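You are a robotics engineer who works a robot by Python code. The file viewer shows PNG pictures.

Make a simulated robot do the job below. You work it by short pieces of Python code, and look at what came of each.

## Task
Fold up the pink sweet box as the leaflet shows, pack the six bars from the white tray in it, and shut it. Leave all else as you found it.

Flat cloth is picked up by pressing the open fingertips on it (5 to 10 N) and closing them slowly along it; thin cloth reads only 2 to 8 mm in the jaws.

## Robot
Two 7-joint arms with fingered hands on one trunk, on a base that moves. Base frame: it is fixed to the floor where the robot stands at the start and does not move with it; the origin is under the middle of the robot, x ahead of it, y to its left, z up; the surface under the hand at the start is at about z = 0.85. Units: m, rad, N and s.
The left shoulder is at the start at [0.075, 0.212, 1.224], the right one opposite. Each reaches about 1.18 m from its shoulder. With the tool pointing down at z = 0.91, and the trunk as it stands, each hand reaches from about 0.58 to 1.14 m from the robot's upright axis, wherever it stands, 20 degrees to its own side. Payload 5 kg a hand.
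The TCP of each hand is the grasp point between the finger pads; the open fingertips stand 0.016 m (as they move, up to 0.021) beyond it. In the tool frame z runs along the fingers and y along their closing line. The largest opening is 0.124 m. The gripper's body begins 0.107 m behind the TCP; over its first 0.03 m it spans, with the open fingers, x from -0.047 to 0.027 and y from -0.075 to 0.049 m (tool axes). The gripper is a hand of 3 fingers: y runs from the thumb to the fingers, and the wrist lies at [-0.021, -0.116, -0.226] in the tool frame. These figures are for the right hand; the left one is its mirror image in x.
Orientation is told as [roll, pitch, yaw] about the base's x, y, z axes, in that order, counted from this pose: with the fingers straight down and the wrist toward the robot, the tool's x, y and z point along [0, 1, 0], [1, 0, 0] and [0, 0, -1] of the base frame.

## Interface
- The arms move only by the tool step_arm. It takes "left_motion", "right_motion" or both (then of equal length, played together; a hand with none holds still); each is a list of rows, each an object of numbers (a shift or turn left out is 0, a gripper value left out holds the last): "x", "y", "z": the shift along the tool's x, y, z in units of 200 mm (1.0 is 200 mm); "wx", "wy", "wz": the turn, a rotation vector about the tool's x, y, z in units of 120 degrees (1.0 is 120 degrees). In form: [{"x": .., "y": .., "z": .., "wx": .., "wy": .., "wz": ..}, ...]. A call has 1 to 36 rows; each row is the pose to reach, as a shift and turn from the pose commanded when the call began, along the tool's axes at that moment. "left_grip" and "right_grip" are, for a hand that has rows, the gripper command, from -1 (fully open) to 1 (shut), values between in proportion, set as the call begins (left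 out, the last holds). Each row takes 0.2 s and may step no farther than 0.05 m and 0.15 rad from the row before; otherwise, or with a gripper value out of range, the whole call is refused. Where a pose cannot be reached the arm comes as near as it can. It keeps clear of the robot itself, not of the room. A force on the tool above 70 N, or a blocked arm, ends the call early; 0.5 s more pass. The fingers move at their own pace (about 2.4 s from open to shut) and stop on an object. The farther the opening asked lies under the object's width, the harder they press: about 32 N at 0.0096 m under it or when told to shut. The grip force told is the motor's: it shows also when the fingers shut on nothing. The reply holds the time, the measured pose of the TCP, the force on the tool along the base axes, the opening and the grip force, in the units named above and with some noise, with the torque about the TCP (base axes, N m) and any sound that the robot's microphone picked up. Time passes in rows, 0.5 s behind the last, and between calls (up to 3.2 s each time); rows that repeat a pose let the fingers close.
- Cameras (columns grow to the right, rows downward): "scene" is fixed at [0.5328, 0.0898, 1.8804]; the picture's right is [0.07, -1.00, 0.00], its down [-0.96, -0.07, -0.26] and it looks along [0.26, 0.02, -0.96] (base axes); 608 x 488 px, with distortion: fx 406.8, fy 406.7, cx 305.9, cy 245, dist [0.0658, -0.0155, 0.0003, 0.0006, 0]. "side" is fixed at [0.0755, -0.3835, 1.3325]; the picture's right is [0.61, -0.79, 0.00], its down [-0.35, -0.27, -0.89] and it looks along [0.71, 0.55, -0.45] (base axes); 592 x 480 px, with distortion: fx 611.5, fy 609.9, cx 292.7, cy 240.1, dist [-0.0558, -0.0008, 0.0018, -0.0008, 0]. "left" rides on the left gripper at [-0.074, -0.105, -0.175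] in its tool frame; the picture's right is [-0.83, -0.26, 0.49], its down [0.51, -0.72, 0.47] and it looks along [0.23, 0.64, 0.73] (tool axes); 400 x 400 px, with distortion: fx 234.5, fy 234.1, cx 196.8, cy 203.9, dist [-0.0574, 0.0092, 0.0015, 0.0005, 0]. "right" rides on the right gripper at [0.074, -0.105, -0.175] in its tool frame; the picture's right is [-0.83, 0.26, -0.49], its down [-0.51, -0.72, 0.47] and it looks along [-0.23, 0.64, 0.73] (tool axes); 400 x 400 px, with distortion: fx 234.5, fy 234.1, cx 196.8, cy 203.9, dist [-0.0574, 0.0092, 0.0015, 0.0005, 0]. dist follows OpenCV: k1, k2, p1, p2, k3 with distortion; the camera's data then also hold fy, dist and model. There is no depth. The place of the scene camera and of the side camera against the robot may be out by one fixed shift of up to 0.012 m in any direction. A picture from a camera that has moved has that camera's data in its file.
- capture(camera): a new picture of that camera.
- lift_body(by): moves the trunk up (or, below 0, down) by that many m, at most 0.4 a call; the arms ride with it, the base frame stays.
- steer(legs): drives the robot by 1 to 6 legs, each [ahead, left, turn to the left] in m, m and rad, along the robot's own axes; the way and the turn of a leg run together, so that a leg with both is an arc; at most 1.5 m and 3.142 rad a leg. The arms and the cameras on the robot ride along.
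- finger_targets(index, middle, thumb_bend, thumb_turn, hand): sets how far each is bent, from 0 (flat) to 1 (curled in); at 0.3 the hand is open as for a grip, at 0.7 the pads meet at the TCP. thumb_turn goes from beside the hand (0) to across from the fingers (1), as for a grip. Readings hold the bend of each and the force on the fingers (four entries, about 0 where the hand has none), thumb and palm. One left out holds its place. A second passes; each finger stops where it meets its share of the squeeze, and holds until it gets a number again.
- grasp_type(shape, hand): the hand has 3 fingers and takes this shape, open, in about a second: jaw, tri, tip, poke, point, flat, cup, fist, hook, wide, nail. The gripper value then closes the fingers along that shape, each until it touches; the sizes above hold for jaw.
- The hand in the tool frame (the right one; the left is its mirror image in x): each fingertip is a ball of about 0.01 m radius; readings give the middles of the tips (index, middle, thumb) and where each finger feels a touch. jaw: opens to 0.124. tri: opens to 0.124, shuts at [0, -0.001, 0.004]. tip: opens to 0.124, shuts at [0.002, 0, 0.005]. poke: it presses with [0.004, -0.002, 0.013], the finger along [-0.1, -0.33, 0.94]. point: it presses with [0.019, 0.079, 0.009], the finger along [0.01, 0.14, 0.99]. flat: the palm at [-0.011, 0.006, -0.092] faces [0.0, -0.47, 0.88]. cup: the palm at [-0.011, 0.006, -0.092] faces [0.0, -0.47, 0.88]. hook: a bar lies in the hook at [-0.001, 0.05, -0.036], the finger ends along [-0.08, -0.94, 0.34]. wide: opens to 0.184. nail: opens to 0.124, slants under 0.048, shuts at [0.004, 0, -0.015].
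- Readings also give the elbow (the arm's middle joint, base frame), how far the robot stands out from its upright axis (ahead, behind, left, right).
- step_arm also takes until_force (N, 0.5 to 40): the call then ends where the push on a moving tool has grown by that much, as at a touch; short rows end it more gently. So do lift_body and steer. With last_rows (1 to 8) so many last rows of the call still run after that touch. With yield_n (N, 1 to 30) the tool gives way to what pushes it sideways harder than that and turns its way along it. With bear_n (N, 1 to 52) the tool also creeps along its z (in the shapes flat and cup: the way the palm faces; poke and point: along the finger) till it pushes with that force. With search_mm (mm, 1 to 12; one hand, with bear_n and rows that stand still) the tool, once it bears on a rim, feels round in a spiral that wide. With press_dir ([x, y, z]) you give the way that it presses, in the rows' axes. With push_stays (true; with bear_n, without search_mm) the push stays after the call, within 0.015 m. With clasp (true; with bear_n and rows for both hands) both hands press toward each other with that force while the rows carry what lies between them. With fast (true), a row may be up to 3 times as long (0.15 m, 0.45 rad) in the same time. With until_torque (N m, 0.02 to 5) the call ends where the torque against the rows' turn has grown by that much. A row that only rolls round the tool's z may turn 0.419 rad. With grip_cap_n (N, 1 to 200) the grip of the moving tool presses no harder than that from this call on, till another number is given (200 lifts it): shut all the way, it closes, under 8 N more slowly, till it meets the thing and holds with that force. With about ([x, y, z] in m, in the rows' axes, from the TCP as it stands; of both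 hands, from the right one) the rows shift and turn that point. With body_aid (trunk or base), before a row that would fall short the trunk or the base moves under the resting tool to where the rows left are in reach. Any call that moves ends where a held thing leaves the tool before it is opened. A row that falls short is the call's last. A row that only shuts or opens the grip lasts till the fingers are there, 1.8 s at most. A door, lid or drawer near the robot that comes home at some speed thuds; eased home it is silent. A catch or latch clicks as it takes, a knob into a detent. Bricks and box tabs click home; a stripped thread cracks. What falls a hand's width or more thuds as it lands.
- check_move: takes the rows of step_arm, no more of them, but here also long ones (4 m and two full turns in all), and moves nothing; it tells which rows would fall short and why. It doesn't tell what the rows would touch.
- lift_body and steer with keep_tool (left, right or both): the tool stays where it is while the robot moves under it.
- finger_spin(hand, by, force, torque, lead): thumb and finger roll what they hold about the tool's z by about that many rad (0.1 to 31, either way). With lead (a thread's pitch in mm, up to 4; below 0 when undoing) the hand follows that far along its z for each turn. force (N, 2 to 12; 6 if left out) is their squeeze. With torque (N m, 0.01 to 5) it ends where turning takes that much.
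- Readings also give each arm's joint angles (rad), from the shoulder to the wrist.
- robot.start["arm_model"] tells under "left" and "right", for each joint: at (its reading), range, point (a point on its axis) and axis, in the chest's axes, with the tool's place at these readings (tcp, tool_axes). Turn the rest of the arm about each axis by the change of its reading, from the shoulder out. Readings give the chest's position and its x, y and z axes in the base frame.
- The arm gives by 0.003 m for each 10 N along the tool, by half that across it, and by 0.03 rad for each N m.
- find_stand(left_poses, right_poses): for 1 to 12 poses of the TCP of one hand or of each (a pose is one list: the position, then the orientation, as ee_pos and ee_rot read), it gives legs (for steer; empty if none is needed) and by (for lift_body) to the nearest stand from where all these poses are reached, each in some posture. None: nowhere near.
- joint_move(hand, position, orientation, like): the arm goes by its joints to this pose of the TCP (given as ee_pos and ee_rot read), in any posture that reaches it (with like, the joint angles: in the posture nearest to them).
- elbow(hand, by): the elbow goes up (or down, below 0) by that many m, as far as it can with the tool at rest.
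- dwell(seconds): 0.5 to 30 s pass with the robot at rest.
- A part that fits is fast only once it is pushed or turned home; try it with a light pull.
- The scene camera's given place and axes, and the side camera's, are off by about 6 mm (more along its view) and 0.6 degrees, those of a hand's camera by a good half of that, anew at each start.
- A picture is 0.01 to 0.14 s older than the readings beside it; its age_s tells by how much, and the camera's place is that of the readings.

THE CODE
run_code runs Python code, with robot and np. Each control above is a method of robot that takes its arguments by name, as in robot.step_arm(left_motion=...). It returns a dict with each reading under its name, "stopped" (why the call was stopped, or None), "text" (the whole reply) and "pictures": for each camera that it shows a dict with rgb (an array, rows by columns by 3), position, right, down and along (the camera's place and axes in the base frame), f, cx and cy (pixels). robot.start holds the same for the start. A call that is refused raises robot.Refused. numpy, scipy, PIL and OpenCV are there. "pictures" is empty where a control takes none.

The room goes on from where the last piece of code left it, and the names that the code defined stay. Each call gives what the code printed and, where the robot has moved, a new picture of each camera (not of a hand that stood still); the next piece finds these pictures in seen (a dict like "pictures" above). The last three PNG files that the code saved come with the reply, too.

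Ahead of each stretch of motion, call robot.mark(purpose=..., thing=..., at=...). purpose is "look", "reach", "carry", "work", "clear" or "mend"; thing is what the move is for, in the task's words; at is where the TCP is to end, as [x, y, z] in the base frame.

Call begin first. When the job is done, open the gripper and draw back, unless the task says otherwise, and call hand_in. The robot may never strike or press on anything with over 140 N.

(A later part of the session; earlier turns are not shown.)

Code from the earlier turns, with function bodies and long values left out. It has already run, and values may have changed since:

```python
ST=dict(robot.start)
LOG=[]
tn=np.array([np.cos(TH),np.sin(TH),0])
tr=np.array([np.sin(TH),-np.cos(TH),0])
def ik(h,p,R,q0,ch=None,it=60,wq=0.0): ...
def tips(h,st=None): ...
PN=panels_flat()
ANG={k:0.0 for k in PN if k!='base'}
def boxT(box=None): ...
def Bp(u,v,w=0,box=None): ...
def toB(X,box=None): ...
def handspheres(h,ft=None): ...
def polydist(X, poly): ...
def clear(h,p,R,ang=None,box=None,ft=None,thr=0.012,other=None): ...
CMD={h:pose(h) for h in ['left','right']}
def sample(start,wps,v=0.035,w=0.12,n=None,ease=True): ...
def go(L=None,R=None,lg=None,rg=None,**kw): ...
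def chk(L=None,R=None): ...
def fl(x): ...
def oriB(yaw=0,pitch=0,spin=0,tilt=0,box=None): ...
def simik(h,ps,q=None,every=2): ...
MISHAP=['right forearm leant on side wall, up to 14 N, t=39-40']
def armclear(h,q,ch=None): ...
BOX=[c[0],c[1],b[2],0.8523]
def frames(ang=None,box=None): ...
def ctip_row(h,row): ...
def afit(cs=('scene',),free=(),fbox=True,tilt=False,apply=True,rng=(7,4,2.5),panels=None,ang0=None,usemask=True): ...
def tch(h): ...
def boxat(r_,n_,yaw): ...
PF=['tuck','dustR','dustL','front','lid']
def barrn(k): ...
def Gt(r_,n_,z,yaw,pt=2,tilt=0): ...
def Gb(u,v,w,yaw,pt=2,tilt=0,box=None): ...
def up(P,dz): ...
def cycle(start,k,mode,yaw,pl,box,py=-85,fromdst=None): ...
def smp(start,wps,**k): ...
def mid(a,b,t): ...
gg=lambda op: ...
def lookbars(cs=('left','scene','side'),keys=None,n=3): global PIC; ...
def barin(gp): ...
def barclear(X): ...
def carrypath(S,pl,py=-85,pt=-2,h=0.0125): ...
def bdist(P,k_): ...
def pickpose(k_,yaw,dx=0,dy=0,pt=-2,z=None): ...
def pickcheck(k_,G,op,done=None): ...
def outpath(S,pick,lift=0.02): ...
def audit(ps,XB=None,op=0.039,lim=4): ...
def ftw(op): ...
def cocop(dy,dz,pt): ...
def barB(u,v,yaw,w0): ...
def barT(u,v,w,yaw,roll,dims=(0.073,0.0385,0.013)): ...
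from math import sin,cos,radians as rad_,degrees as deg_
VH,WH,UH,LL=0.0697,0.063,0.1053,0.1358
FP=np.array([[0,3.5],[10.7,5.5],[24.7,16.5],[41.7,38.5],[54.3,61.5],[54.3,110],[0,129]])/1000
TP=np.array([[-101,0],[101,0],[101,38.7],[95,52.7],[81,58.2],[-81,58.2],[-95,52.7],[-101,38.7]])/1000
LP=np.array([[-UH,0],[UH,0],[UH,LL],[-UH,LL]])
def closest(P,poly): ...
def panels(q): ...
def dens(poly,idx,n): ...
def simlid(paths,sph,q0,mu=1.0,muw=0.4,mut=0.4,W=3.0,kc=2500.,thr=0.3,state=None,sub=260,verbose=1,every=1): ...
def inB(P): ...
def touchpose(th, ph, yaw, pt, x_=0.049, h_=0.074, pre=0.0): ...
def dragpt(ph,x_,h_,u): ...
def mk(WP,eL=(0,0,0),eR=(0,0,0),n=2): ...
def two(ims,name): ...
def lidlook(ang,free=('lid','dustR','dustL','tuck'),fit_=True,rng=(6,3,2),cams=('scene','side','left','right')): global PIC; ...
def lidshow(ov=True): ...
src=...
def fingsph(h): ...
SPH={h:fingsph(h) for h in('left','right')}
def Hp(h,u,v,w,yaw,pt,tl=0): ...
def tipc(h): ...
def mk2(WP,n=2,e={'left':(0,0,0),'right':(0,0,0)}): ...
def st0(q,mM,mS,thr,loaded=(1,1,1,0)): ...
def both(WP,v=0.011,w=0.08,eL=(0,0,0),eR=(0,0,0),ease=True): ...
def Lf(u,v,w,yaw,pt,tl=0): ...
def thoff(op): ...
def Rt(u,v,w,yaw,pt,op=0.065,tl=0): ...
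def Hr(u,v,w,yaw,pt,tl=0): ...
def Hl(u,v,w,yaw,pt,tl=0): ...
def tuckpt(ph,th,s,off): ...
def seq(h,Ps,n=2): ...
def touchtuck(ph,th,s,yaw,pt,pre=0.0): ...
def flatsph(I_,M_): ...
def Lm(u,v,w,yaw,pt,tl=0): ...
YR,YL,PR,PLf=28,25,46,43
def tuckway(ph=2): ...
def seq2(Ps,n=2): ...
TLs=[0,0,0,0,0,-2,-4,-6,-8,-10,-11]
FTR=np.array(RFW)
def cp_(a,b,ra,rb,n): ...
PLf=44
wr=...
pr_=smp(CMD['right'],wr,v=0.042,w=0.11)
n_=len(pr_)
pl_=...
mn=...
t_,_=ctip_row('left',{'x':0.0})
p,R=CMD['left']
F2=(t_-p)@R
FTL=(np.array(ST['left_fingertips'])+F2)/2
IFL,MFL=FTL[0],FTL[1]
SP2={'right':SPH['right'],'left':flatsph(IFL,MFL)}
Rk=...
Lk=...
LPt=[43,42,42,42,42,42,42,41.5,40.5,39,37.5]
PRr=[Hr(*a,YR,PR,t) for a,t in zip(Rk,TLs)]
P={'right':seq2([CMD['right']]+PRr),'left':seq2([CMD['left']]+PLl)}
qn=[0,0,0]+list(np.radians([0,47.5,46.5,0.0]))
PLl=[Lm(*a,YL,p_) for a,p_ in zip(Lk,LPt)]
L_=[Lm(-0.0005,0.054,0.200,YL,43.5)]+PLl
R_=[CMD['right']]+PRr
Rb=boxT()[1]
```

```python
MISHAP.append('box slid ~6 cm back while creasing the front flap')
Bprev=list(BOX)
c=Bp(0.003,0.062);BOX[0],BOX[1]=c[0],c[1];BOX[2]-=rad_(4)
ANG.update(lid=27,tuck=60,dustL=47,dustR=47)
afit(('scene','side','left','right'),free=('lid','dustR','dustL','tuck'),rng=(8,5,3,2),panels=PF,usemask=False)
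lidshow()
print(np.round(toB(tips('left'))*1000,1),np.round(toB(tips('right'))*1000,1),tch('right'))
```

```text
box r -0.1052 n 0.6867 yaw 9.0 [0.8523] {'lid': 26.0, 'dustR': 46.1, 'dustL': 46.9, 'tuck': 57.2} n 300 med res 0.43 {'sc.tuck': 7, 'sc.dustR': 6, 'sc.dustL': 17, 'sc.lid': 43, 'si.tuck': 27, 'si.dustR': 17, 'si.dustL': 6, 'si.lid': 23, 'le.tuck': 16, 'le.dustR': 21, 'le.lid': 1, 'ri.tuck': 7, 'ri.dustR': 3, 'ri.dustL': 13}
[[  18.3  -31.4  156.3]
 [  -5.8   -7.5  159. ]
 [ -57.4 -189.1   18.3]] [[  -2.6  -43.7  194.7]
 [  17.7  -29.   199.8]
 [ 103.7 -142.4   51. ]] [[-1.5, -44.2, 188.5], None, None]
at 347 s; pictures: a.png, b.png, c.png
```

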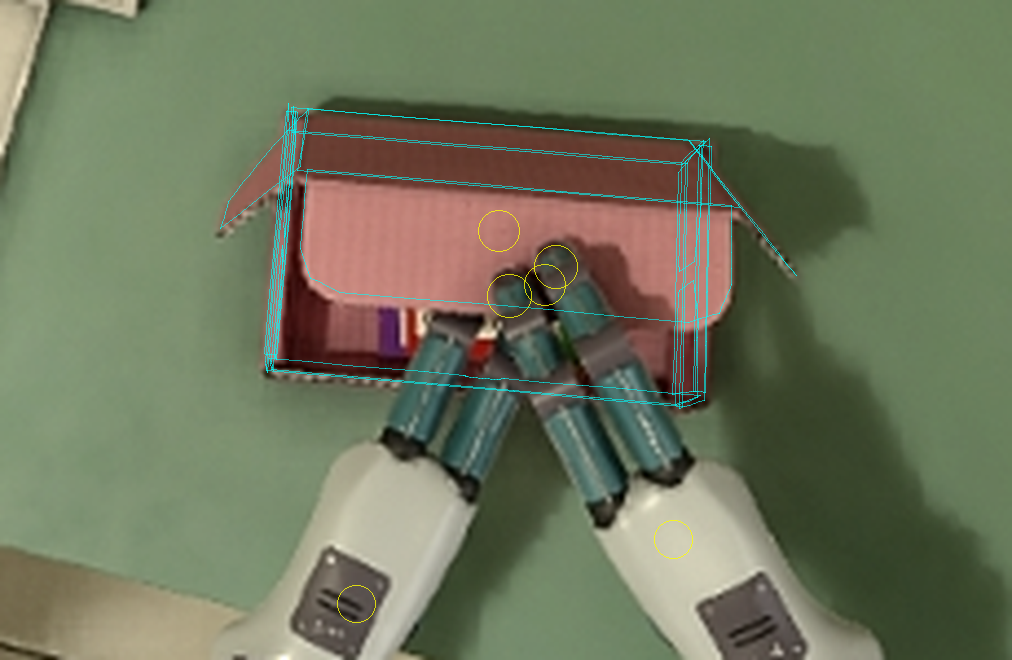

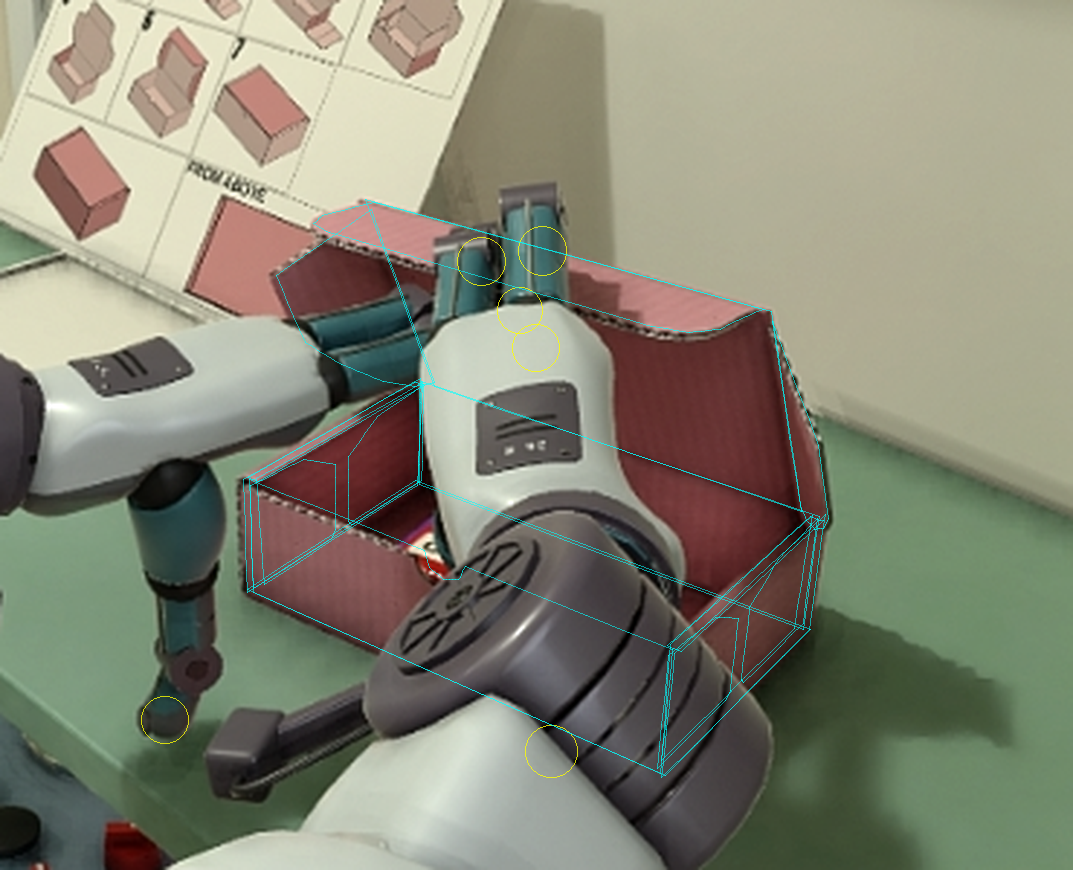

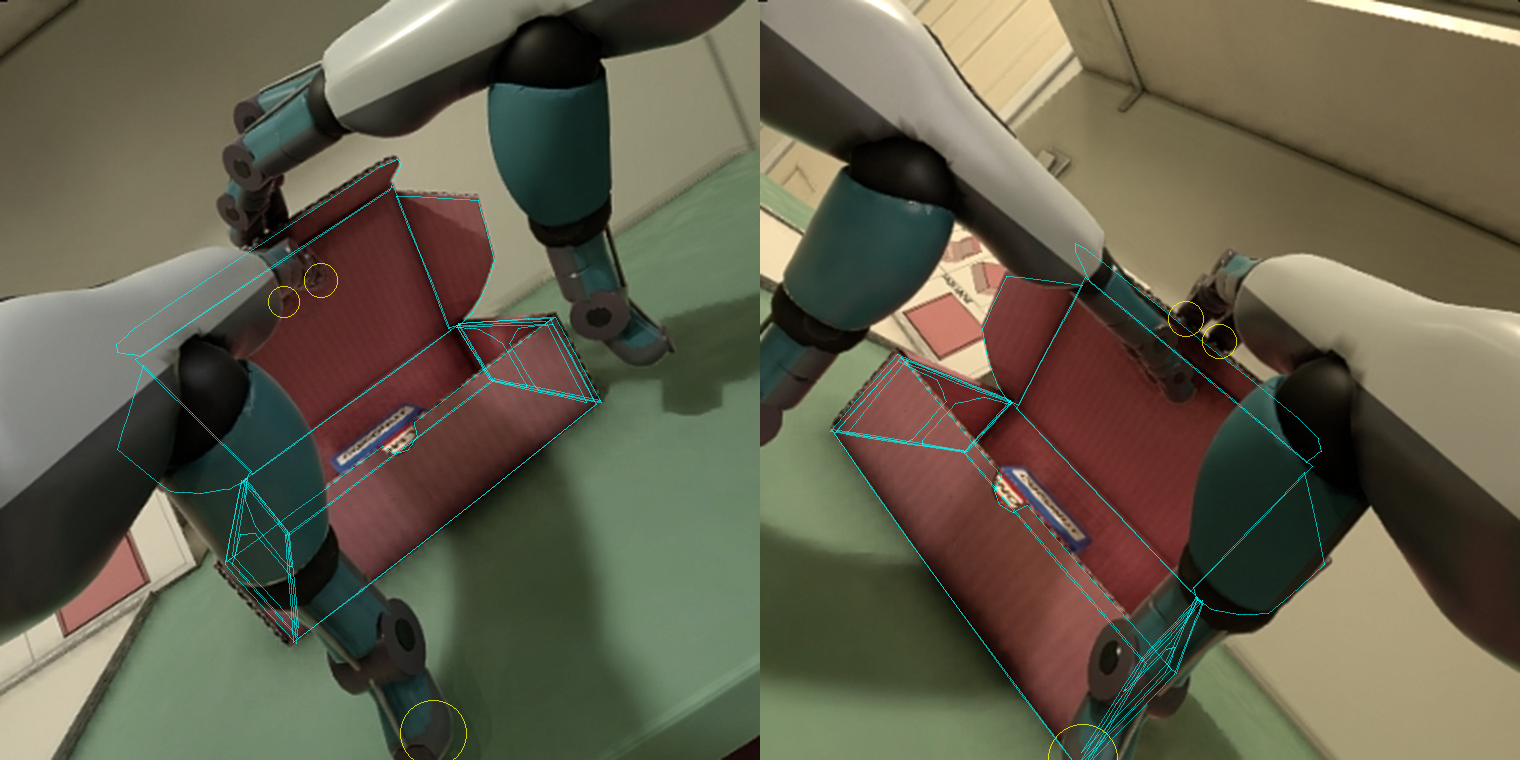

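```python
BOX[:]=boxat(-0.1050,0.6855,9.0);Bcur=list(BOX)
src2=src.replace("def simlid(","def simlid2(").replace("mM=1.,mS=1.,","mM=1.,mS=1.,thy=15.,soft=True,wtop=0.0648,")
a=src2.index("            M=k*(q[3:]-pl);ex=");b=src2.index("            br=nb;vel")
src2=src2[:a]+"""            an=np.degrees(q[3:]);mx=st['mx']=np.maximum(st['mx'],an)
            def Y(t): return 1.2e-3*min(1,t/thy)*(np.interp(t,[60,85],[1,0.6]) if soft else 1)
            Ym=Lc*np.array([(1.6e-4*min(1,mx[0]/5)+0.9e-5*mx[0])*mM,Y(mx[1]),Y(mx[2]),Y(mx[3])]);rs=0.53*mx
            M=Ym*(an-rs)/(mx-rs);st['fr']=np.clip(st['fr']+dq[3:]*3,-Lc*3e-5,Lc*3e-5);Q[3:]-=M+st['fr'];Q[3]+=0.02*sin(q[3])
"""+src2[b:]
src2=src2.replace("b=0.0635-El[:,2];cc=","b=wtop-El[:,2];cc=")
exec(src2)
def st2(mx): return {'pl':np.zeros(4),'br':{},'tb':np.zeros((4,2)),'fr':np.zeros(4),'mx':np.array(mx,float)}
BOX[:]=Bprev
Pp={'right':seq2([PRr[0]]+PRr),'left':seq2([PLl[1]]+PLl)};BOX[:]=Bcur
qn=[0,0,0]+list(np.radians([0.5,47,47,0.5]))
for mM,thy,mu,mut,W in((1,15,0.28,0.4,2.7),(0.8,8,0.28,0.3,2.3),(0.8,8,0.5,0.4,2.0)):
    print(mM,thy,mu,mut,W);q,st=simlid2(Pp,SP2,qn,mu=mu,mut=mut,W=W,kc=1300,mM=mM,thy=thy,every=4,sub=300,state=st2([1,88,88,1]))
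```

```text
1 15 0.28 0.4 2.7
1 box 0.0 0.0 0.0 lid 1 dL 47 dR 47 tk 1 {'r': ([0.0, 0.0, 0.0], None), 'l': ([0.0, 0.0, 0.0], None)}
5 box 0.0 -0.0 -0.0 lid 2 dL 47 dR 47 tk 1 {'r': ([0.0, -0.1, -0.3], ('tk', 3, [5.0, 58.0])), 'l': ([0.0, 0.0, 0.0], None)}
9 box -1.0 18.9 -2.1 lid 12 dL 47 dR 47 tk 13 {'r': ([0.1, -3.1, -1.0], ('tk', 2, [4.0, 58.0])), 'l': ([-0.2, 4.0, 2.0], ('lid', 12, [-2.0, 126.0]))}
13 box 2.0 52.2 -9.9 lid 25 dL 47 dR 47 tk 19 {'r': ([-0.2, -4.3, -2.4], ('tk', 0, [2.0, 56.0])), 'l': ([0.2, 4.4, 4.7], ('tk', 12, [-5.0, 5.0]))}
17 box 3.6 58.5 -8.7 lid 28 dL 47 dR 47 tk 33 {'r': ([0.4, -3.0, -4.4], ('tk', 0, [2.0, 54.0])), 'l': ([-0.3, 3.7, 5.2], ('tk', 12, [-5.0, 7.0]))}
21 box 5.1 68.4 -7.9 lid 34 dL 45 dR 45 tk 35 {'r': ([0.0, -0.5, -4.4], ('tk', 0, [2.0, 50.0])), 'l': ([0.3, 2.4, 2.4], ('tk', 12, [-5.0, 4.0]))}
23 box 5.4 70.6 -8.2 lid 38 dL 44 dR 44 tk 32 {'r': ([-0.0, -0.4, -3.8], ('tk', 0, [2.0, 45.0])), 'l': ([0.4, 2.5, 1.2], ('lid', 12, [-5.0, 129.0]))}
0.8 8 0.28 0.3 2.3
1 box 0.0 0.0 0.0 lid 1 dL 47 dR 47 tk 1 {'r': ([0.0, 0.0, 0.0], None), 'l': ([0.0, 0.0, 0.0], None)}
5 box 0.0 -0.0 -0.0 lid 2 dL 47 dR 47 tk 1 {'r': ([0.0, -0.1, -0.3], ('tk', 3, [5.0, 58.0])), 'l': ([0.0, 0.0, 0.0], None)}
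9 box -1.3 33.5 -5.1 lid 17 dL 47 dR 47 tk 6 {'r': ([-0.1, -2.1, -2.0], ('tk', 2, [4.0, 58.0])), 'l': ([0.1, 2.8, 2.3], ('tk', 12, [-3.0, 0.0]))}
13 box 5.9 69.0 -12.6 lid 30 dL 46 dR 46 tk 5 {'r': ([-0.3, -2.2, -1.2], ('tk', 18, [21.0, 57.0])), 'l': ([0.0, 0.0, 0.0], ('tk', 12, [-5.0, 13.0]))}
17 box 12.1 66.8 -27.4 lid 33 dL 45 dR 45 tk 6 {'r': ([-0.4, -3.0, -3.1], ('tk', 18, [25.0, 46.0])), 'l': ([0.5, 3.1, 3.2], ('tk', 12, [-8.0, 10.0]))}
21 box 17.3 71.9 -33.3 lid 38 dL 44 dR 44 tk 5 {'r': ([-0.8, -1.8, -2.7], ('tk', 18, [27.0, 38.0])), 'l': ([0.5, 1.2, 0.7], ('tk', 12, [-7.0, 6.0]))}
23 box 20.5 70.6 -36.9 lid 39 dL 44 dR 44 tk 5 {'r': ([-1.6, -2.3, -3.4], ('tk', 22, [52.0, 58.0])), 'l': ([0.0, 0.0, 0.0], ('tk', 12, [-8.0, 1.0]))}
0.8 8 0.5 0.4 2.0
1 box 0.0 0.0 0.0 lid 1 dL 47 dR 47 tk 1 {'r': ([0.0, 0.0, 0.0], None), 'l': ([0.0, 0.0, 0.0], None)}
5 box -0.0 -0.0 -0.0 lid 2 dL 47 dR 47 tk 1 {'r': ([-0.0, -0.1, -0.5], ('tk', 3, [5.0, 58.0])), 'l': ([0.0, 0.0, 0.0], None)}
9 box -1.5 33.8 -5.3 lid 17 dL 47 dR 47 tk 6 {'r': ([0.1, -2.2, -1.4], ('tk', 2, [4.0, 58.0])), 'l': ([-0.1, 2.5, 3.0], ('tk', 12, [-3.0, 0.0]))}
13 box 0.2 40.5 -3.5 lid 21 dL 47 dR 47 tk 25 {'r': ([0.2, -4.4, -2.5], ('tk', 0, [0.0, 52.0])), 'l': ([-0.2, 4.4, 6.6], ('tk', 12, [-3.0, 1.0]))}
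17 box 0.9 49.2 -2.4 lid 25 dL 47 dR 47 tk 38 {'r': ([0.1, -3.4, -4.0], ('tk', 0, [0.0, 50.0])), 'l': ([-0.1, 3.4, 7.3], ('tk', 12, [-3.0, 3.0]))}
21 box 1.6 67.0 -2.2 lid 34 dL 45 dR 45 tk 36 {'r': ([0.2, -1.9, -3.5], ('tk', 0, [0.0, 49.0])), 'l': ([-0.1, 3.0, 2.7], ('tk', 12, [-3.0, 2.0]))}
23 box 2.0 74.6 -2.2 lid 39 dL 44 dR 44 tk 32 {'r': ([0.1, -0.0, -3.1], ('tk', 0, [0.0, 48.0])), 'l': ([-0.0, 1.4, 1.5], ('tk', 12, [-3.0, 1.0]))}
at 347 s; pictures: none, as the robot has not moved
```

```python
import inspect, time
lidlook(dict(ANG),fit_=False)
```

```text
at 347 s; pictures: a.png, b.png, c.png
```

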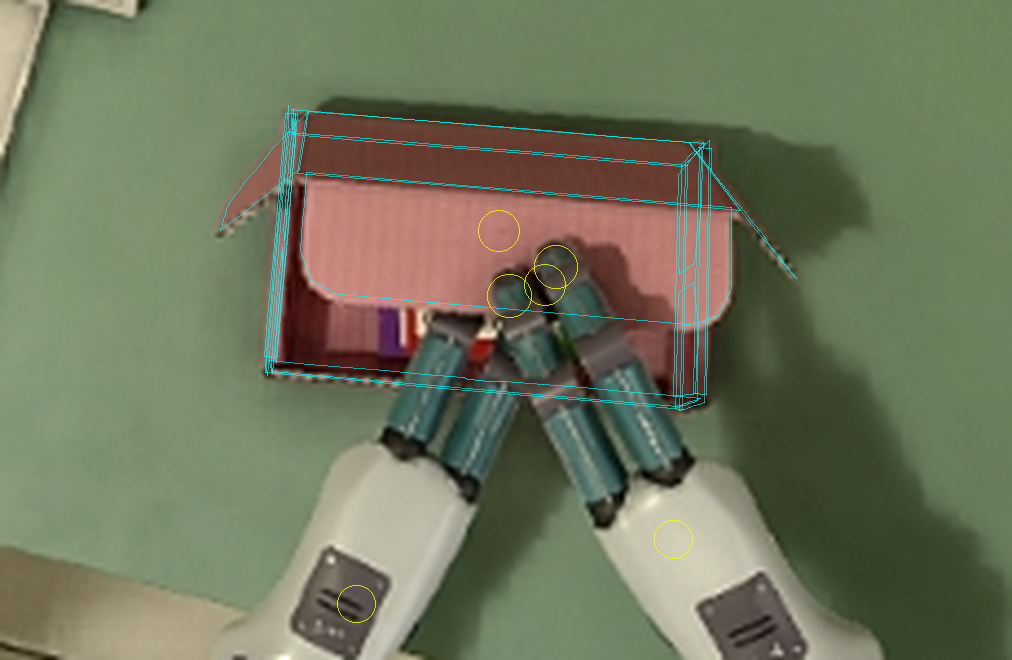

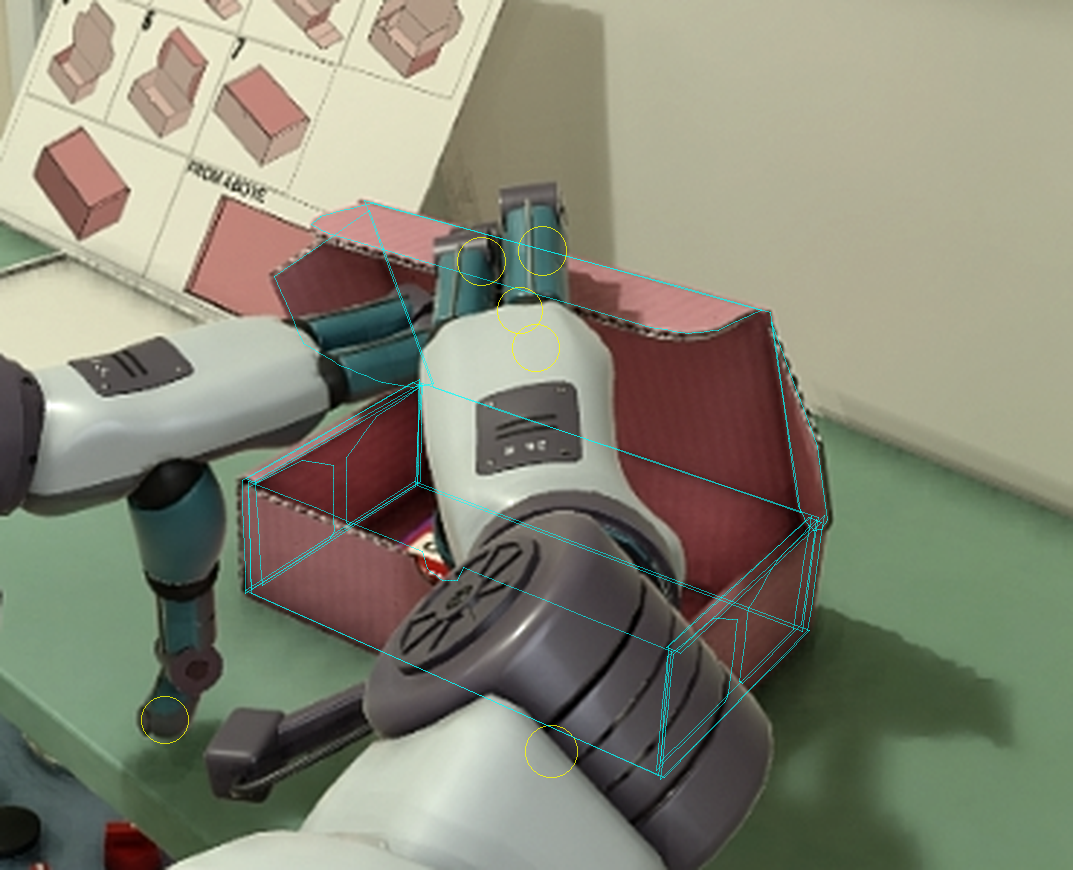

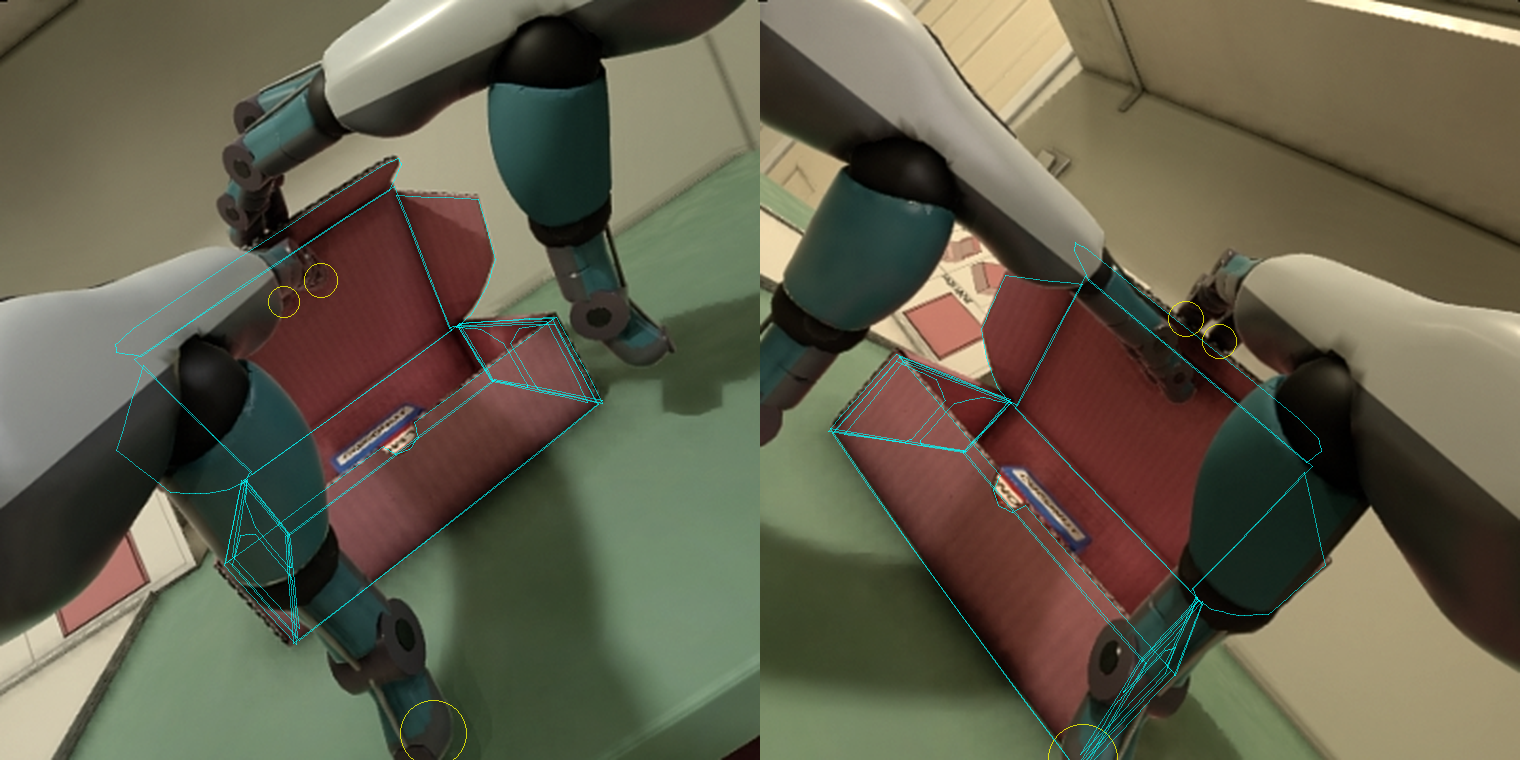

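```python
print('FP',np.round(FP,4).tolist());print('TP',np.round(TP,4).tolist());print('LP',np.round(LP,4).tolist(),UH)
for h in('left','right'): print(h,ST[h+'_joint angles'],ST[h+'_elbow'],ST[h+'_bend'],ST[h+'_fingertips'])
print(ST['chest position'],ST['trunk travel left (down, up)'])
# fingertips seen so far in shape wide
seenw={}
for s in LOG:
    for h in('left','right'):
        if s.get(h+'_shape')=='wide': seenw[(h,round(s[h+'_opening'],3))]=s[h+'_fingertips']
for k in sorted(seenw): print(k,seenw[k])
```

```text
FP [[0.0, 0.0035], [0.0107, 0.0055], [0.0247, 0.0165], [0.0417, 0.0385], [0.0543, 0.0615], [0.0543, 0.11], [0.0, 0.129]]
TP [[-0.101, 0.0], [0.101, 0.0], [0.101, 0.0387], [0.095, 0.0527], [0.081, 0.0582], [-0.081, 0.0582], [-0.095, 0.0527], [-0.101, 0.0387]]
LP [[-0.1053, 0.0], [0.1053, 0.0], [0.1053, 0.1358], [-0.1053, 0.1358]] 0.1053
left [0.789, 0.379, -1.248, 1.967, -0.494, -1.225, 1.244] [0.3388, 0.5553, 0.9768] [0.0, 0.0, 0.0, 1.0] [[-0.016, 0.1182, -0.0299], [0.0149, 0.1312, -0.0241], [0.0005, -0.1037, -0.0189]]
right [0.204, 0.593, -0.099, 1.958, 1.464, -0.536, -1.018] [-0.0169, -0.2356, 0.9596] [0.15, 0.16, 0.0, 1.0] [[0.0092, 0.1011, -0.0188], [-0.0163, 0.1024, -0.0179], [0.0, -0.1029, -0.0186]]
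[0.0075, 0.2477, 1.3607] [-0.539, 0.024]
('left', 0.008) [[-0.0094, 0.0111, 0.0043], [0.0158, 0.011, 0.0033], [-0.0004, -0.014, 0.0031]]
('left', 0.009) [[-0.0077, 0.0124, 0.0051], [0.0166, 0.0138, 0.0034], [-0.0003, -0.015, 0.0029]]
('left', 0.01) [[-0.0079, 0.0128, 0.0044], [0.0166, 0.0138, 0.0034], [0.0007, -0.0143, 0.0027]]
('left', 0.011) [[-0.0076, 0.0127, 0.0045], [0.0166, 0.0138, 0.0034], [-0.0003, -0.015, 0.0029]]
('left', 0.022) [[-0.0084, 0.0188, 0.004], [0.0151, 0.02, 0.0038], [-0.0004, -0.0191, 0.0033]]
('left', 0.025) [[-0.0081, 0.0204, 0.0057], [0.016, 0.0213, 0.0046], [-0.0002, -0.024, 0.0034]]
('left', 0.026) [[-0.0083, 0.023, 0.0059], [0.0166, 0.0217, 0.0052], [-0.0002, -0.024, 0.0034]]
('left', 0.033) [[-0.0095, 0.0255, 0.0051], [0.015, 0.0263, 0.0051], [-0.0012, -0.029, 0.0042]]
('left', 0.035) [[-0.0088, 0.027, 0.0047], [0.0147, 0.0272, 0.0056], [-0.0014, -0.0296, 0.0028]]
('left', 0.036) [[-0.0091, 0.0272, 0.0051], [0.0165, 0.0261, 0.0049], [-0.0004, -0.0288, 0.0037]]
('left', 0.039) [[-0.0089, 0.028, 0.0052], [0.0159, 0.0281, 0.0052], [-0.0011, -0.0308, 0.0051]]
('left', 0.049) [[-0.0087, 0.0352, 0.0042], [0.0158, 0.0353, 0.005], [0.0, -0.0358, 0.0031]]
('left', 0.05) [[-0.009, 0.0368, 0.0048], [0.0153, 0.0358, 0.0052], [0.0009, -0.0371, 0.0037]]
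('left', 0.051) [[-0.0091, 0.0347, 0.0048], [0.0153, 0.0352, 0.0052], [-0.0002, -0.0369, 0.0048]]
('left', 0.053) [[-0.0079, 0.0363, 0.0053], [0.0159, 0.0362, 0.0049], [0.0003, -0.0374, 0.0044]]
('left', 0.056) [[-0.0085, 0.0384, 0.005], [0.0163, 0.0379, 0.0043], [0.0003, -0.0389, 0.0033]]
('left', 0.067) [[-0.0088, 0.044, 0.0047], [0.015, 0.0409, 0.0037], [0.0021, -0.0454, 0.0036]]
('left', 0.069) [[-0.009, 0.0441, 0.0051], [0.0161, 0.0441, 0.0052], [-0.0003, -0.0459, 0.0028]]
('left', 0.086) [[-0.0086, 0.0533, 0.0049], [0.0167, 0.0539, 0.0048], [0.0002, -0.0546, 0.0028]]
('left', 0.087) [[-0.0082, 0.0527, 0.0052], [0.015, 0.0525, 0.0054], [0.0008, -0.0535, 0.0043]]
('left', 0.089) [[-0.0088, 0.054, 0.0049], [0.0165, 0.0545, 0.0058], [0.0004, -0.055, 0.0033]]
('left', 0.159) [[-0.0083, 0.0792, -0.0018], [0.0159, 0.0803, -0.0006], [0.0016, -0.0944, -0.013]]
('left', 0.182) [[-0.0089, 0.1003, -0.0171], [0.0159, 0.1006, -0.0172], [-0.0014, -0.103, -0.019]]
('left', 0.183) [[-0.0084, 0.1008, -0.0195], [0.0154, 0.1023, -0.0186], [0.0004, -0.1032, -0.0199]]
('left', 0.184) [[-0.01, 0.1006, -0.0192], [0.0158, 0.102, -0.0186], [0.0005, -0.1037, -0.0189]]
('right', 0.003) [[0.0096, 0.0112, 0.0044], [-0.0154, 0.0119, 0.0042], [-0.0005, -0.0128, 0.0043]]
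('right', 0.012) [[0.0092, 0.0156, 0.0051], [-0.0163, 0.0164, 0.0055], [0.0006, -0.0172, 0.0035]]
('right', 0.013) [[0.0074, 0.0099, 0.0021], [-0.0156, 0.0109, 0.0021], [-0.0005, -0.0136, 0.0009]]
('right', 0.014) [[0.0087, 0.0107, 0.0031], [-0.0142, 0.0109, 0.0009], [-0.0015, -0.0129, 0.001]]
('right', 0.018) [[0.0089, 0.0155, 0.0035], [-0.0157, 0.0175, 0.003], [-0.0006, -0.0178, 0.0028]]
('right', 0.019) [[0.0085, 0.0149, 0.0046], [-0.0157, 0.0175, 0.003], [-0.0002, -0.0179, 0.0017]]
('right', 0.022) [[0.0084, 0.02, 0.0052], [-0.0164, 0.0199, 0.0038], [-0.0011, -0.0233, 0.0039]]
('right', 0.023) [[0.0094, 0.0222, 0.0064], [-0.0163, 0.0226, 0.0049], [-0.0005, -0.0202, 0.0027]]
('right', 0.102) [[0.0084, 0.0549, 0.005], [-0.0162, 0.0525, 0.0055], [0.0009, -0.068, 0.003]]
('right', 0.118) [[0.0095, 0.0711, 0.0041], [-0.0156, 0.0726, 0.0049], [-0.0001, -0.0733, 0.0021]]
('right', 0.123) [[0.0095, 0.0711, 0.0041], [-0.0148, 0.0711, 0.0043], [-0.0002, -0.0719, 0.002]]
('right', 0.125) [[0.0091, 0.0736, 0.0033], [-0.0161, 0.0707, 0.0055], [-0.0002, -0.0719, 0.002]]
('right', 0.126) [[0.0088, 0.0738, 0.0012], [-0.0161, 0.0707, 0.0055], [-0.0002, -0.0719, 0.002]]
('right', 0.153) [[0.0085, 0.0798, -0.0017], [-0.0161, 0.0707, 0.004], [-0.0008, -0.0927, -0.0107]]
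('right', 0.158) [[0.0086, 0.079, -0.0025], [-0.0156, 0.0724, 0.0045], [0.0015, -0.0981, -0.0139]]
('right', 0.183) [[0.0092, 0.1011, -0.0188], [-0.0163, 0.1024, -0.0179], [0.0, -0.1029, -0.0186]]
('right', 0.184) [[0.0088, 0.1006, -0.0197], [-0.016, 0.1005, -0.0183], [0.0002, -0.1024, -0.0194]]
at 347 s; pictures: none, as the robot has not moved
```

```python
def ftw2(h,op):
    f=np.array(ftw(op),float)
    if h=='right': f[:,0]*=-1
    return f
def sphs(h,op,all_=False):
    nm,C,r=handspheres(h,ftw2(h,op));r=r.copy()
    k=[i for i,n in enumerate(nm) if n=='thumb'];r[k[-1]]=0.0118;r[k[-2]]=0.012
    m=[i for i,n in enumerate(nm) if all_ or n in('index','middle','thumb')]
    return [nm[i] for i in m],np.c_[C[m],r[m]]
def Lth(u,v,w,yaw,pt,op,tl=0): R=oriB(-yaw,pt,0,-tl);return (Bp(u,v,w)-R@ftw2('left',op)[2],R)
def Rix(u,v,w,yaw,pt,op,tl=0): R=oriB(yaw,pt,0,tl);return (Bp(u,v,w)-R@ftw2('right',op)[0],R)
def gaps(h,P,op,ph,fa,th,thr=0.012):
    nm,S=sphs(h,op,True);p,R=inB(P);X=p+S[:,:3]@R.T
    Pn=panels([0,0,0,rad_(ph),rad_(fa),rad_(fa),rad_(th)])[6];out={}
    for k,(o,e1,e2,poly) in Pn.items():
        D=X-o;c=closest(np.c_[D@e1,D@e2],poly);d=np.linalg.norm(o+c[:,:1]*e1+c[:,1:]*e2-X,axis=1)-S[:,3]-0.00115
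        for i in np.where(d<thr)[0]:
            key=nm[i]+'-'+k
            if d[i]*1000<out.get(key,(99,))[0]: out[key]=(round(float(d[i]*1000),1),np.round(c[i]*1000).astype(int).tolist())
    db=np.linalg.norm(np.maximum(np.abs(X-[0,0,0.031])-[0.1175,0.071,0.0335],0),axis=1)-S[:,3]
    for i in np.where(db<thr)[0]:
        key=nm[i]+'-box';out[key]=(min(out.get(key,(99,))[0],round(float(db[i]*1000),1)),)
    return out
qL=ST['left_joint angles']
for yaw,pt,op in[(90,35,0.087),(75,35,0.087),(60,35,0.087),(75,30,0.1)]:
    print('yaw',yaw,pt,op)
    for ph in(15,25,40,58):
        P=Lth(*dragpt(ph,0.034,0.10,-0.1183),yaw,pt,op)
        print('  ',ph,gaps('left',P,op,ph,90,53))
    ps=smp(CMD['left'],[Lth(*dragpt(15,0.034,0.10,-0.1183),yaw,pt,op),Lth(*dragpt(58,0.034,0.10,-0.1183),yaw,pt,op)],v=0.04,w=0.14)
    simik('left',ps,every=99)
```

```text
yaw 90 35 0.087
   15 {'middle-lid': (7.8, [-28, 136]), 'thumb-dL': (0.0, [34, 100]), 'index-tk': (-7.2, [-28, 36]), 'middle-tk': (2.1, [-28, 14])}
   25 {'middle-lid': (2.7, [-28, 136]), 'thumb-dL': (0.0, [34, 100]), 'index-tk': (-2.6, [-28, 27]), 'middle-tk': (2.5, [-28, 3])}
   40 {'index-lid': (5.2, [-28, 136]), 'middle-lid': (6.1, [-28, 136]), 'thumb-dL': (0.0, [34, 100]), 'index-tk': (0.9, [-28, 11]), 'middle-tk': (6.1, [-28, 0])}
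   58 {'index-lid': (2.3, [-28, 136]), 'thumb-dL': (0.0, [34, 100]), 'index-tk': (2.3, [-28, 0]), 'thumb-box': (10.9,)}
0 [ 0.83  0.42 -1.23  1.98 -0.41 -1.16  1.21] 0.0 el -0.62 0.26 1.00 {}
12 [ 1.82  0.56 -2.22  1.59  0.65  0.47  0.76] 0.0 el -0.69 0.41 1.35 {}
yaw 75 35 0.087
   15 {'index-lid': (8.2, [-29, 136]), 'middle-lid': (11.8, [-36, 136]), 'thumb-dL': (0.0, [34, 100]), 'index-tk': (1.6, [-29, 15]), 'middle-tk': (11.8, [-36, 0])}
   25 {'index-lid': (2.8, [-29, 136]), 'thumb-dL': (0.1, [34, 100]), 'index-tk': (2.3, [-29, 4])}
   40 {'index-lid': (5.3, [-29, 136]), 'thumb-dL': (0.1, [34, 100]), 'index-tk': (5.3, [-29, 0])}
   58 {'thumb-dL': (0.1, [34, 100]), 'thumb-box': (10.9,)}
0 [ 0.84  0.42 -1.23  1.98 -0.41 -1.16  1.21] 0.0 el -0.62 0.26 1.00 {}
11 [ 1.58  0.7  -1.85  1.73  0.71  0.08  0.6 ] 0.0 el -0.74 0.37 1.26 {}
yaw 60 35 0.087
   15 {'index-lid': (11.0, [-36, 136]), 'thumb-dL': (0.0, [34, 100]), 'index-tk': (11.0, [-36, 0])}
   25 {'thumb-dL': (0.1, [34, 100])}
   40 {'thumb-dL': (0.1, [34, 100])}
   58 {'thumb-dL': (0.1, [34, 100]), 'thumb-box': (10.9,)}
0 [ 0.83  0.41 -1.23  1.98 -0.41 -1.17  1.21] 0.0 el -0.62 0.26 0.99 {}
11 [ 1.2   0.72 -1.39  1.84  0.36 -0.3   0.78] 0.0002 el -0.75 0.31 1.15 {}
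yaw 75 30 0.1
   15 {'index-lid': (5.3, [-14, 136]), 'thumb-dL': (0.0, [34, 100]), 'index-tk': (1.8, [-14, 10])}
   25 {'index-lid': (1.6, [-14, 136]), 'thumb-dL': (0.0, [34, 100]), 'index-tk': (1.6, [-14, 0])}
   40 {'index-lid': (7.5, [-14, 133]), 'thumb-dL': (0.0, [34, 100]), 'index-tk': (7.7, [-14, 0])}
   58 {'thumb-dL': (0.0, [34, 100]), 'thumb-box': (10.9,)}
0 [ 0.84  0.41 -1.23  1.98 -0.4  -1.17  1.2 ] 0.0 el -0.62 0.26 1.00 {}
11 [ 1.7   0.64 -1.99  1.72  1.08  0.05  0.33] 0.0 el -0.72 0.39 1.31 {}
at 347 s; pictures: none, as the robot has not moved
```

```python
def twopt(h,A,B,op,beta,ia=2,ib=0):
    # tool pose with tip ia at A and tip ib toward B (box frame); beta: lean of the fingers toward +v about the line
    f=ftw2(h,op);a,b=f[ia],f[ib];d=np.array(B)-np.array(A);d/=np.linalg.norm(d);e=(b-a)/np.linalg.norm(b-a)
    z=np.array([0,0,-1.]);z=z-(z@d)*d;z/=np.linalg.norm(z);y=np.cross(d,z);y*=np.sign(y[1]) if abs(y[1])>1e-6 else 1
    z=z*cos(rad_(beta))+y*sin(rad_(beta));zt=np.array([0,0,1.]);zt=zt-(zt@e)*e;zt/=np.linalg.norm(zt)
    Rl=np.c_[d,z,np.cross(d,z)]@np.c_[e,zt,np.cross(e,zt)].T;O,Rb=boxT();R=Rb@Rl
    return (Bp(*A)-R@a,R)
def Ldraw(ph,op,beta,s=0.012,th=53,x=0.034,h=0.10,ut=-0.1183,off=0.0105):
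    A=np.array(dragpt(ph,x,h,ut));v,w=tuckpt(ph,th,s,off);f=ftw2('left',op);D=np.linalg.norm(f[0]-f[2]);du=np.sqrt(D*D-(v-A[1])**2-(w-A[2])**2)
    return twopt('left',A,(ut+du,v,w),op,beta)
for op in(0.087,0.11):
  for beta in(-15,0,15,30,45):
    print('op',op,'beta',beta)
    Ps=[Ldraw(ph,op,beta) for ph in(15,35,58)]
    for ph,P in zip((15,35,58),Ps): print('   ',ph,gaps('left',P,op,ph,90,53,0.008),np.round(inB(P)[1][:,2],2))
    q=ST['left_joint angles'];a=CMD['left']
    for P in Ps:
        for p_,R_ in smp(a,[P],v=0.02,w=0.07): q,e,pts,mg=ik('left',p_,R_,q)
        a=P;print('      ',np.round(q,2),round(e,4),'el %.2f %.2f %.2f'%(pts[3]@tr,pts[3]@tn,pts[3][2]),armclear('left',q),clear('left',*P,ft=ftw2('left',op),thr=0.04).get('wrist-leaflet'))
```

```text
op 0.087 beta -15
    15 {'index-lid': (4.8, [-28, 136]), 'middle-lid': (7.1, [-30, 136]), 'thumb-dL': (0.0, [34, 100]), 'index-tk': (-0.7, [-28, 12]), 'middle-tk': (7.1, [-30, 0])} [ 0.56 -0.16 -0.81]
    35 {'index-lid': (4.8, [-28, 136]), 'middle-lid': (1.3, [-25, 133]), 'thumb-dL': (0.0, [34, 100]), 'index-tk': (-0.6, [-28, 12]), 'middle-tk': (1.7, [-25, 0])} [ 0.53 -0.28 -0.8 ]
    58 {'index-lid': (4.8, [-28, 136]), 'middle-lid': (-8.1, [-19, 129]), 'thumb-dL': (0.0, [34, 100]), 'index-tk': (-0.7, [-28, 12]), 'middle-tk': (-3.7, [-19, 0])} [ 0.39 -0.39 -0.83]
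       [ 1.97  0.46 -2.35  1.45  0.71  0.6   1.16] 0.0 el -0.65 0.42 1.41 {} None
       [ 1.94  0.39 -2.4   1.37  0.6   0.83  1.17] 0.0001 el -0.62 0.44 1.40 {} None
       [ 1.9   0.27 -2.47  1.23  0.47  1.02  1.2 ] 0.0 el -0.56 0.45 1.38 {} None
op 0.087 beta 0
    15 {'index-lid': (4.8, [-28, 136]), 'thumb-dL': (0.1, [34, 100]), 'index-tk': (-0.6, [-28, 12])} [ 0.54  0.1  -0.84]
    35 {'index-lid': (4.8, [-28, 136]), 'middle-lid': (5.2, [-28, 136]), 'thumb-dL': (0.1, [34, 100]), 'index-tk': (-0.6, [-28, 12]), 'middle-tk': (5.2, [-28, 0])} [ 0.56 -0.03 -0.83]
    58 {'index-lid': (4.8, [-28, 136]), 'middle-lid': (-2.5, [-22, 130]), 'thumb-dL': (0.1, [34, 100]), 'index-tk': (-0.6, [-28, 12]), 'middle-tk': (-1.0, [-22, 0])} [ 0.48 -0.15 -0.86]
       [ 1.86  0.61 -2.09  1.64  0.68  0.21  0.89] 0.0 el -0.71 0.40 1.37 {} None
       [ 1.89  0.55 -2.22  1.58  0.59  0.48  0.93] 0.0001 el -0.68 0.41 1.38 {} None
       [ 1.91  0.42 -2.35  1.46  0.46  0.7   0.98] 0.0001 el -0.63 0.43 1.38 {} None
op 0.087 beta 15
    15 {'index-lid': (4.8, [-28, 136]), 'thumb-dL': (0.1, [34, 100]), 'index-tk': (-0.6, [-28, 12])} [ 0.47  0.35 -0.81]
    35 {'index-lid': (4.8, [-28, 136]), 'thumb-dL': (0.0, [34, 100]), 'index-tk': (-0.6, [-28, 12])} [ 0.56  0.23 -0.8 ]
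    58 {'index-lid': (4.8, [-28, 136]), 'middle-lid': (2.3, [-25, 133]), 'thumb-dL': (0.1, [34, 100]), 'index-tk': (-0.7, [-28, 12]), 'middle-tk': (2.5, [-25, 0])} [ 0.54  0.11 -0.83]
       [ 1.55  0.72 -1.68  1.8   0.4  -0.17  0.78] 0.0 el -0.75 0.36 1.26 {} None
       [ 1.65  0.7  -1.87  1.75  0.42  0.12  0.76] 0.0001 el -0.74 0.37 1.29 {} None
       [ 1.77  0.6  -2.1   1.64  0.34  0.38  0.81] 0.0001 el -0.70 0.40 1.33 {} None
op 0.087 beta 30
    15 {'index-lid': (4.8, [-28, 136]), 'thumb-dL': (0.0, [34, 100]), 'index-tk': (-0.6, [-28, 12])} [ 0.38  0.58 -0.73]
    35 {'index-lid': (4.8, [-28, 136]), 'thumb-dL': (0.1, [34, 100]), 'index-tk': (-0.7, [-28, 12])} [ 0.51  0.48 -0.71]
    58 {'index-lid': (4.8, [-28, 136]), 'middle-lid': (5.9, [-29, 136]), 'thumb-dL': (0.1, [34, 100]), 'index-tk': (-0.6, [-28, 12]), 'middle-tk': (5.9, [-29, 0])} [ 0.56  0.35 -0.75]
       [ 1.32  0.71 -1.46  1.9   0.02 -0.44  0.82] 0.0 el -0.74 0.33 1.19 {} None
       [ 1.34  0.75 -1.53  1.87  0.03 -0.16  0.78] 0.0001 el -0.76 0.32 1.19 {} None
       [ 1.48  0.73 -1.75  1.78  0.04  0.11  0.76] 0.0001 el -0.75 0.35 1.23 {} None
op 0.087 beta 45
    15 {'index-lid': (4.8, [-28, 136]), 'thumb-dL': (0.0, [34, 100]), 'index-tk': (-0.6, [-28, 12])} [ 0.26  0.76 -0.59]
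    35 {'index-lid': (4.8, [-28, 136]), 'thumb-dL': (0.0, [34, 100]), 'index-tk': (-0.6, [-28, 12])} [ 0.44  0.69 -0.58]
    58 {'index-lid': (4.8, [-28, 136]), 'thumb-dL': (0.0, [34, 100]), 'index-tk': (-0.7, [-28, 12])} [ 0.55  0.57 -0.61]
       [ 1.2   0.66 -1.4   1.96 -0.33 -0.67  0.85] 0.0001 el -0.72 0.32 1.14 {} None
       [ 1.14  0.73 -1.38  1.95 -0.42 -0.37  0.9 ] 0.0001 el -0.75 0.29 1.13 {} None
       [ 1.17  0.75 -1.44  1.87 -0.44 -0.07  0.88] 0.0001 el -0.76 0.29 1.14 {} None
op 0.11 beta -15
    15 {'index-lid': (4.8, [-1, 136]), 'middle-lid': (7.1, [-3, 136]), 'thumb-dL': (0.0, [34, 100]), 'index-tk': (-0.7, [-1, 12]), 'middle-tk': (7.1, [-3, 0])} [ 0.47 -0.2  -0.86]
    35 {'index-lid': (4.8, [-1, 136]), 'middle-lid': (1.3, [1, 133]), 'thumb-dL': (0.0, [34, 100]), 'index-tk': (-0.6, [-1, 12]), 'middle-tk': (1.8, [1, 0])} [ 0.44 -0.28 -0.85]
    58 {'index-lid': (4.8, [-1, 136]), 'middle-lid': (-7.8, [5, 129]), 'thumb-lid': (4.8, [-105, 111]), 'thumb-dL': (0.0, [34, 100]), 'index-tk': (-0.6, [-1, 12]), 'middle-tk': (-3.1, [5, 0])} [ 0.33 -0.34 -0.88]
       [ 2.09  0.29 -2.56  1.41  0.85  0.69  1.17] 0.0 el -0.58 0.44 1.47 {} None
       [ 2.04  0.27 -2.57  1.37  0.74  0.82  1.16] 0.0 el -0.56 0.45 1.44 {} None
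       [ 1.98  0.2  -2.57  1.29  0.57  0.93  1.2 ] 0.0 el -0.54 0.46 1.42 {} None
op 0.11 beta 0
    15 {'index-lid': (4.8, [-1, 136]), 'thumb-dL': (0.0, [34, 100]), 'index-tk': (-0.7, [-1, 12])} [ 0.45  0.06 -0.89]
    35 {'index-lid': (4.8, [-1, 136]), 'middle-lid': (5.4, [-2, 136]), 'thumb-dL': (0.1, [34, 100]), 'index-tk': (-0.6, [-1, 12]), 'middle-tk': (5.4, [-2, 0])} [ 0.47 -0.02 -0.88]
    58 {'index-lid': (4.8, [-1, 136]), 'middle-lid': (-2.1, [3, 130]), 'thumb-lid': (7.5, [-105, 119]), 'thumb-dL': (0.0, [34, 100]), 'index-tk': (-0.6, [-1, 12]), 'middle-tk': (-0.6, [3, 0])} [ 0.41 -0.09 -0.91]
       [ 2.07  0.43 -2.4   1.6   1.    0.33  0.76] 0.0 el -0.63 0.42 1.45 {} None
       [ 2.06  0.38 -2.47  1.58  0.9   0.5   0.78] 0.0001 el -0.61 0.43 1.45 {} None
       [ 2.05  0.28 -2.56  1.51  0.78  0.65  0.82] 0.0001 el -0.57 0.44 1.45 {} None
op 0.11 beta 15
    15 {'index-lid': (4.8, [-1, 136]), 'thumb-dL': (0.0, [34, 100]), 'index-tk': (-0.6, [-1, 12])} [ 0.39  0.32 -0.86]
    35 {'index-lid': (4.8, [-1, 136]), 'thumb-dL': (0.0, [34, 100]), 'index-tk': (-0.7, [-1, 12])} [ 0.46  0.24 -0.85]
    58 {'index-lid': (4.8, [-1, 136]), 'middle-lid': (2.7, [0, 134]), 'thumb-dL': (0.0, [34, 100]), 'index-tk': (-0.6, [-1, 12]), 'middle-tk': (2.9, [0, 0])} [ 0.45  0.16 -0.88]
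       [ 1.7   0.65 -1.83  1.76  0.7  -0.18  0.56] 0.0 el -0.72 0.39 1.31 {} None
       [ 1.8   0.62 -2.03  1.75  0.73  0.05  0.53] 0.0001 el -0.71 0.40 1.34 {} None
       [ 1.9   0.51 -2.25  1.69  0.68  0.27  0.57] 0.0001 el -0.67 0.42 1.38 {} None
op 0.11 beta 30
    15 {'index-lid': (4.8, [-1, 136]), 'thumb-dL': (0.0, [34, 100]), 'index-tk': (-0.6, [-1, 12])} [ 0.32  0.55 -0.77]
    35 {'index-lid': (4.8, [-1, 136]), 'thumb-dL': (0.0, [34, 100]), 'index-tk': (-0.6, [-1, 12])} [ 0.42  0.48 -0.77]
    58 {'index-lid': (4.8, [-1, 136]), 'middle-lid': (6.5, [-2, 136]), 'thumb-dL': (0.0, [34, 100]), 'index-tk': (-0.6, [-1, 12]), 'middle-tk': (6.5, [-2, 0])} [ 0.47  0.4  -0.79]
       [ 1.44  0.67 -1.55  1.87  0.24 -0.47  0.64] 0.0 el -0.73 0.36 1.22 {} None
       [ 1.45  0.7  -1.63  1.87  0.26 -0.26  0.59] 0.0001 el -0.74 0.35 1.23 {} None
       [ 1.57  0.68 -1.83  1.82  0.3  -0.06  0.53] 0.0001 el -0.73 0.37 1.26 {} None
op 0.11 beta 45
    15 {'index-lid': (4.8, [-1, 136]), 'thumb-dL': (0.0, [34, 100]), 'index-tk': (-0.7, [-1, 12])} [ 0.22  0.74 -0.63]
    35 {'index-lid': (4.8, [-1, 136]), 'thumb-dL': (0.0, [34, 100]), 'index-tk': (-0.7, [-1, 12])} [ 0.36  0.69 -0.62]
    58 {'index-lid': (4.8, [-1, 136]), 'thumb-dL': (0.0, [34, 100]), 'index-tk': (-0.6, [-1, 12])} [ 0.45  0.62 -0.64]
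       [ 1.29  0.64 -1.46  1.94 -0.14 -0.67  0.69] 0.0001 el -0.71 0.35 1.17 {} None
       [ 1.25  0.69 -1.48  1.95 -0.19 -0.46  0.7 ] 0.0001 el -0.74 0.33 1.16 {} None
       [ 1.28  0.71 -1.57  1.91 -0.19 -0.25  0.65] 0.0001 el -0.74 0.32 1.17 {} None
at 347 s; pictures: none, as the robot has not moved
```

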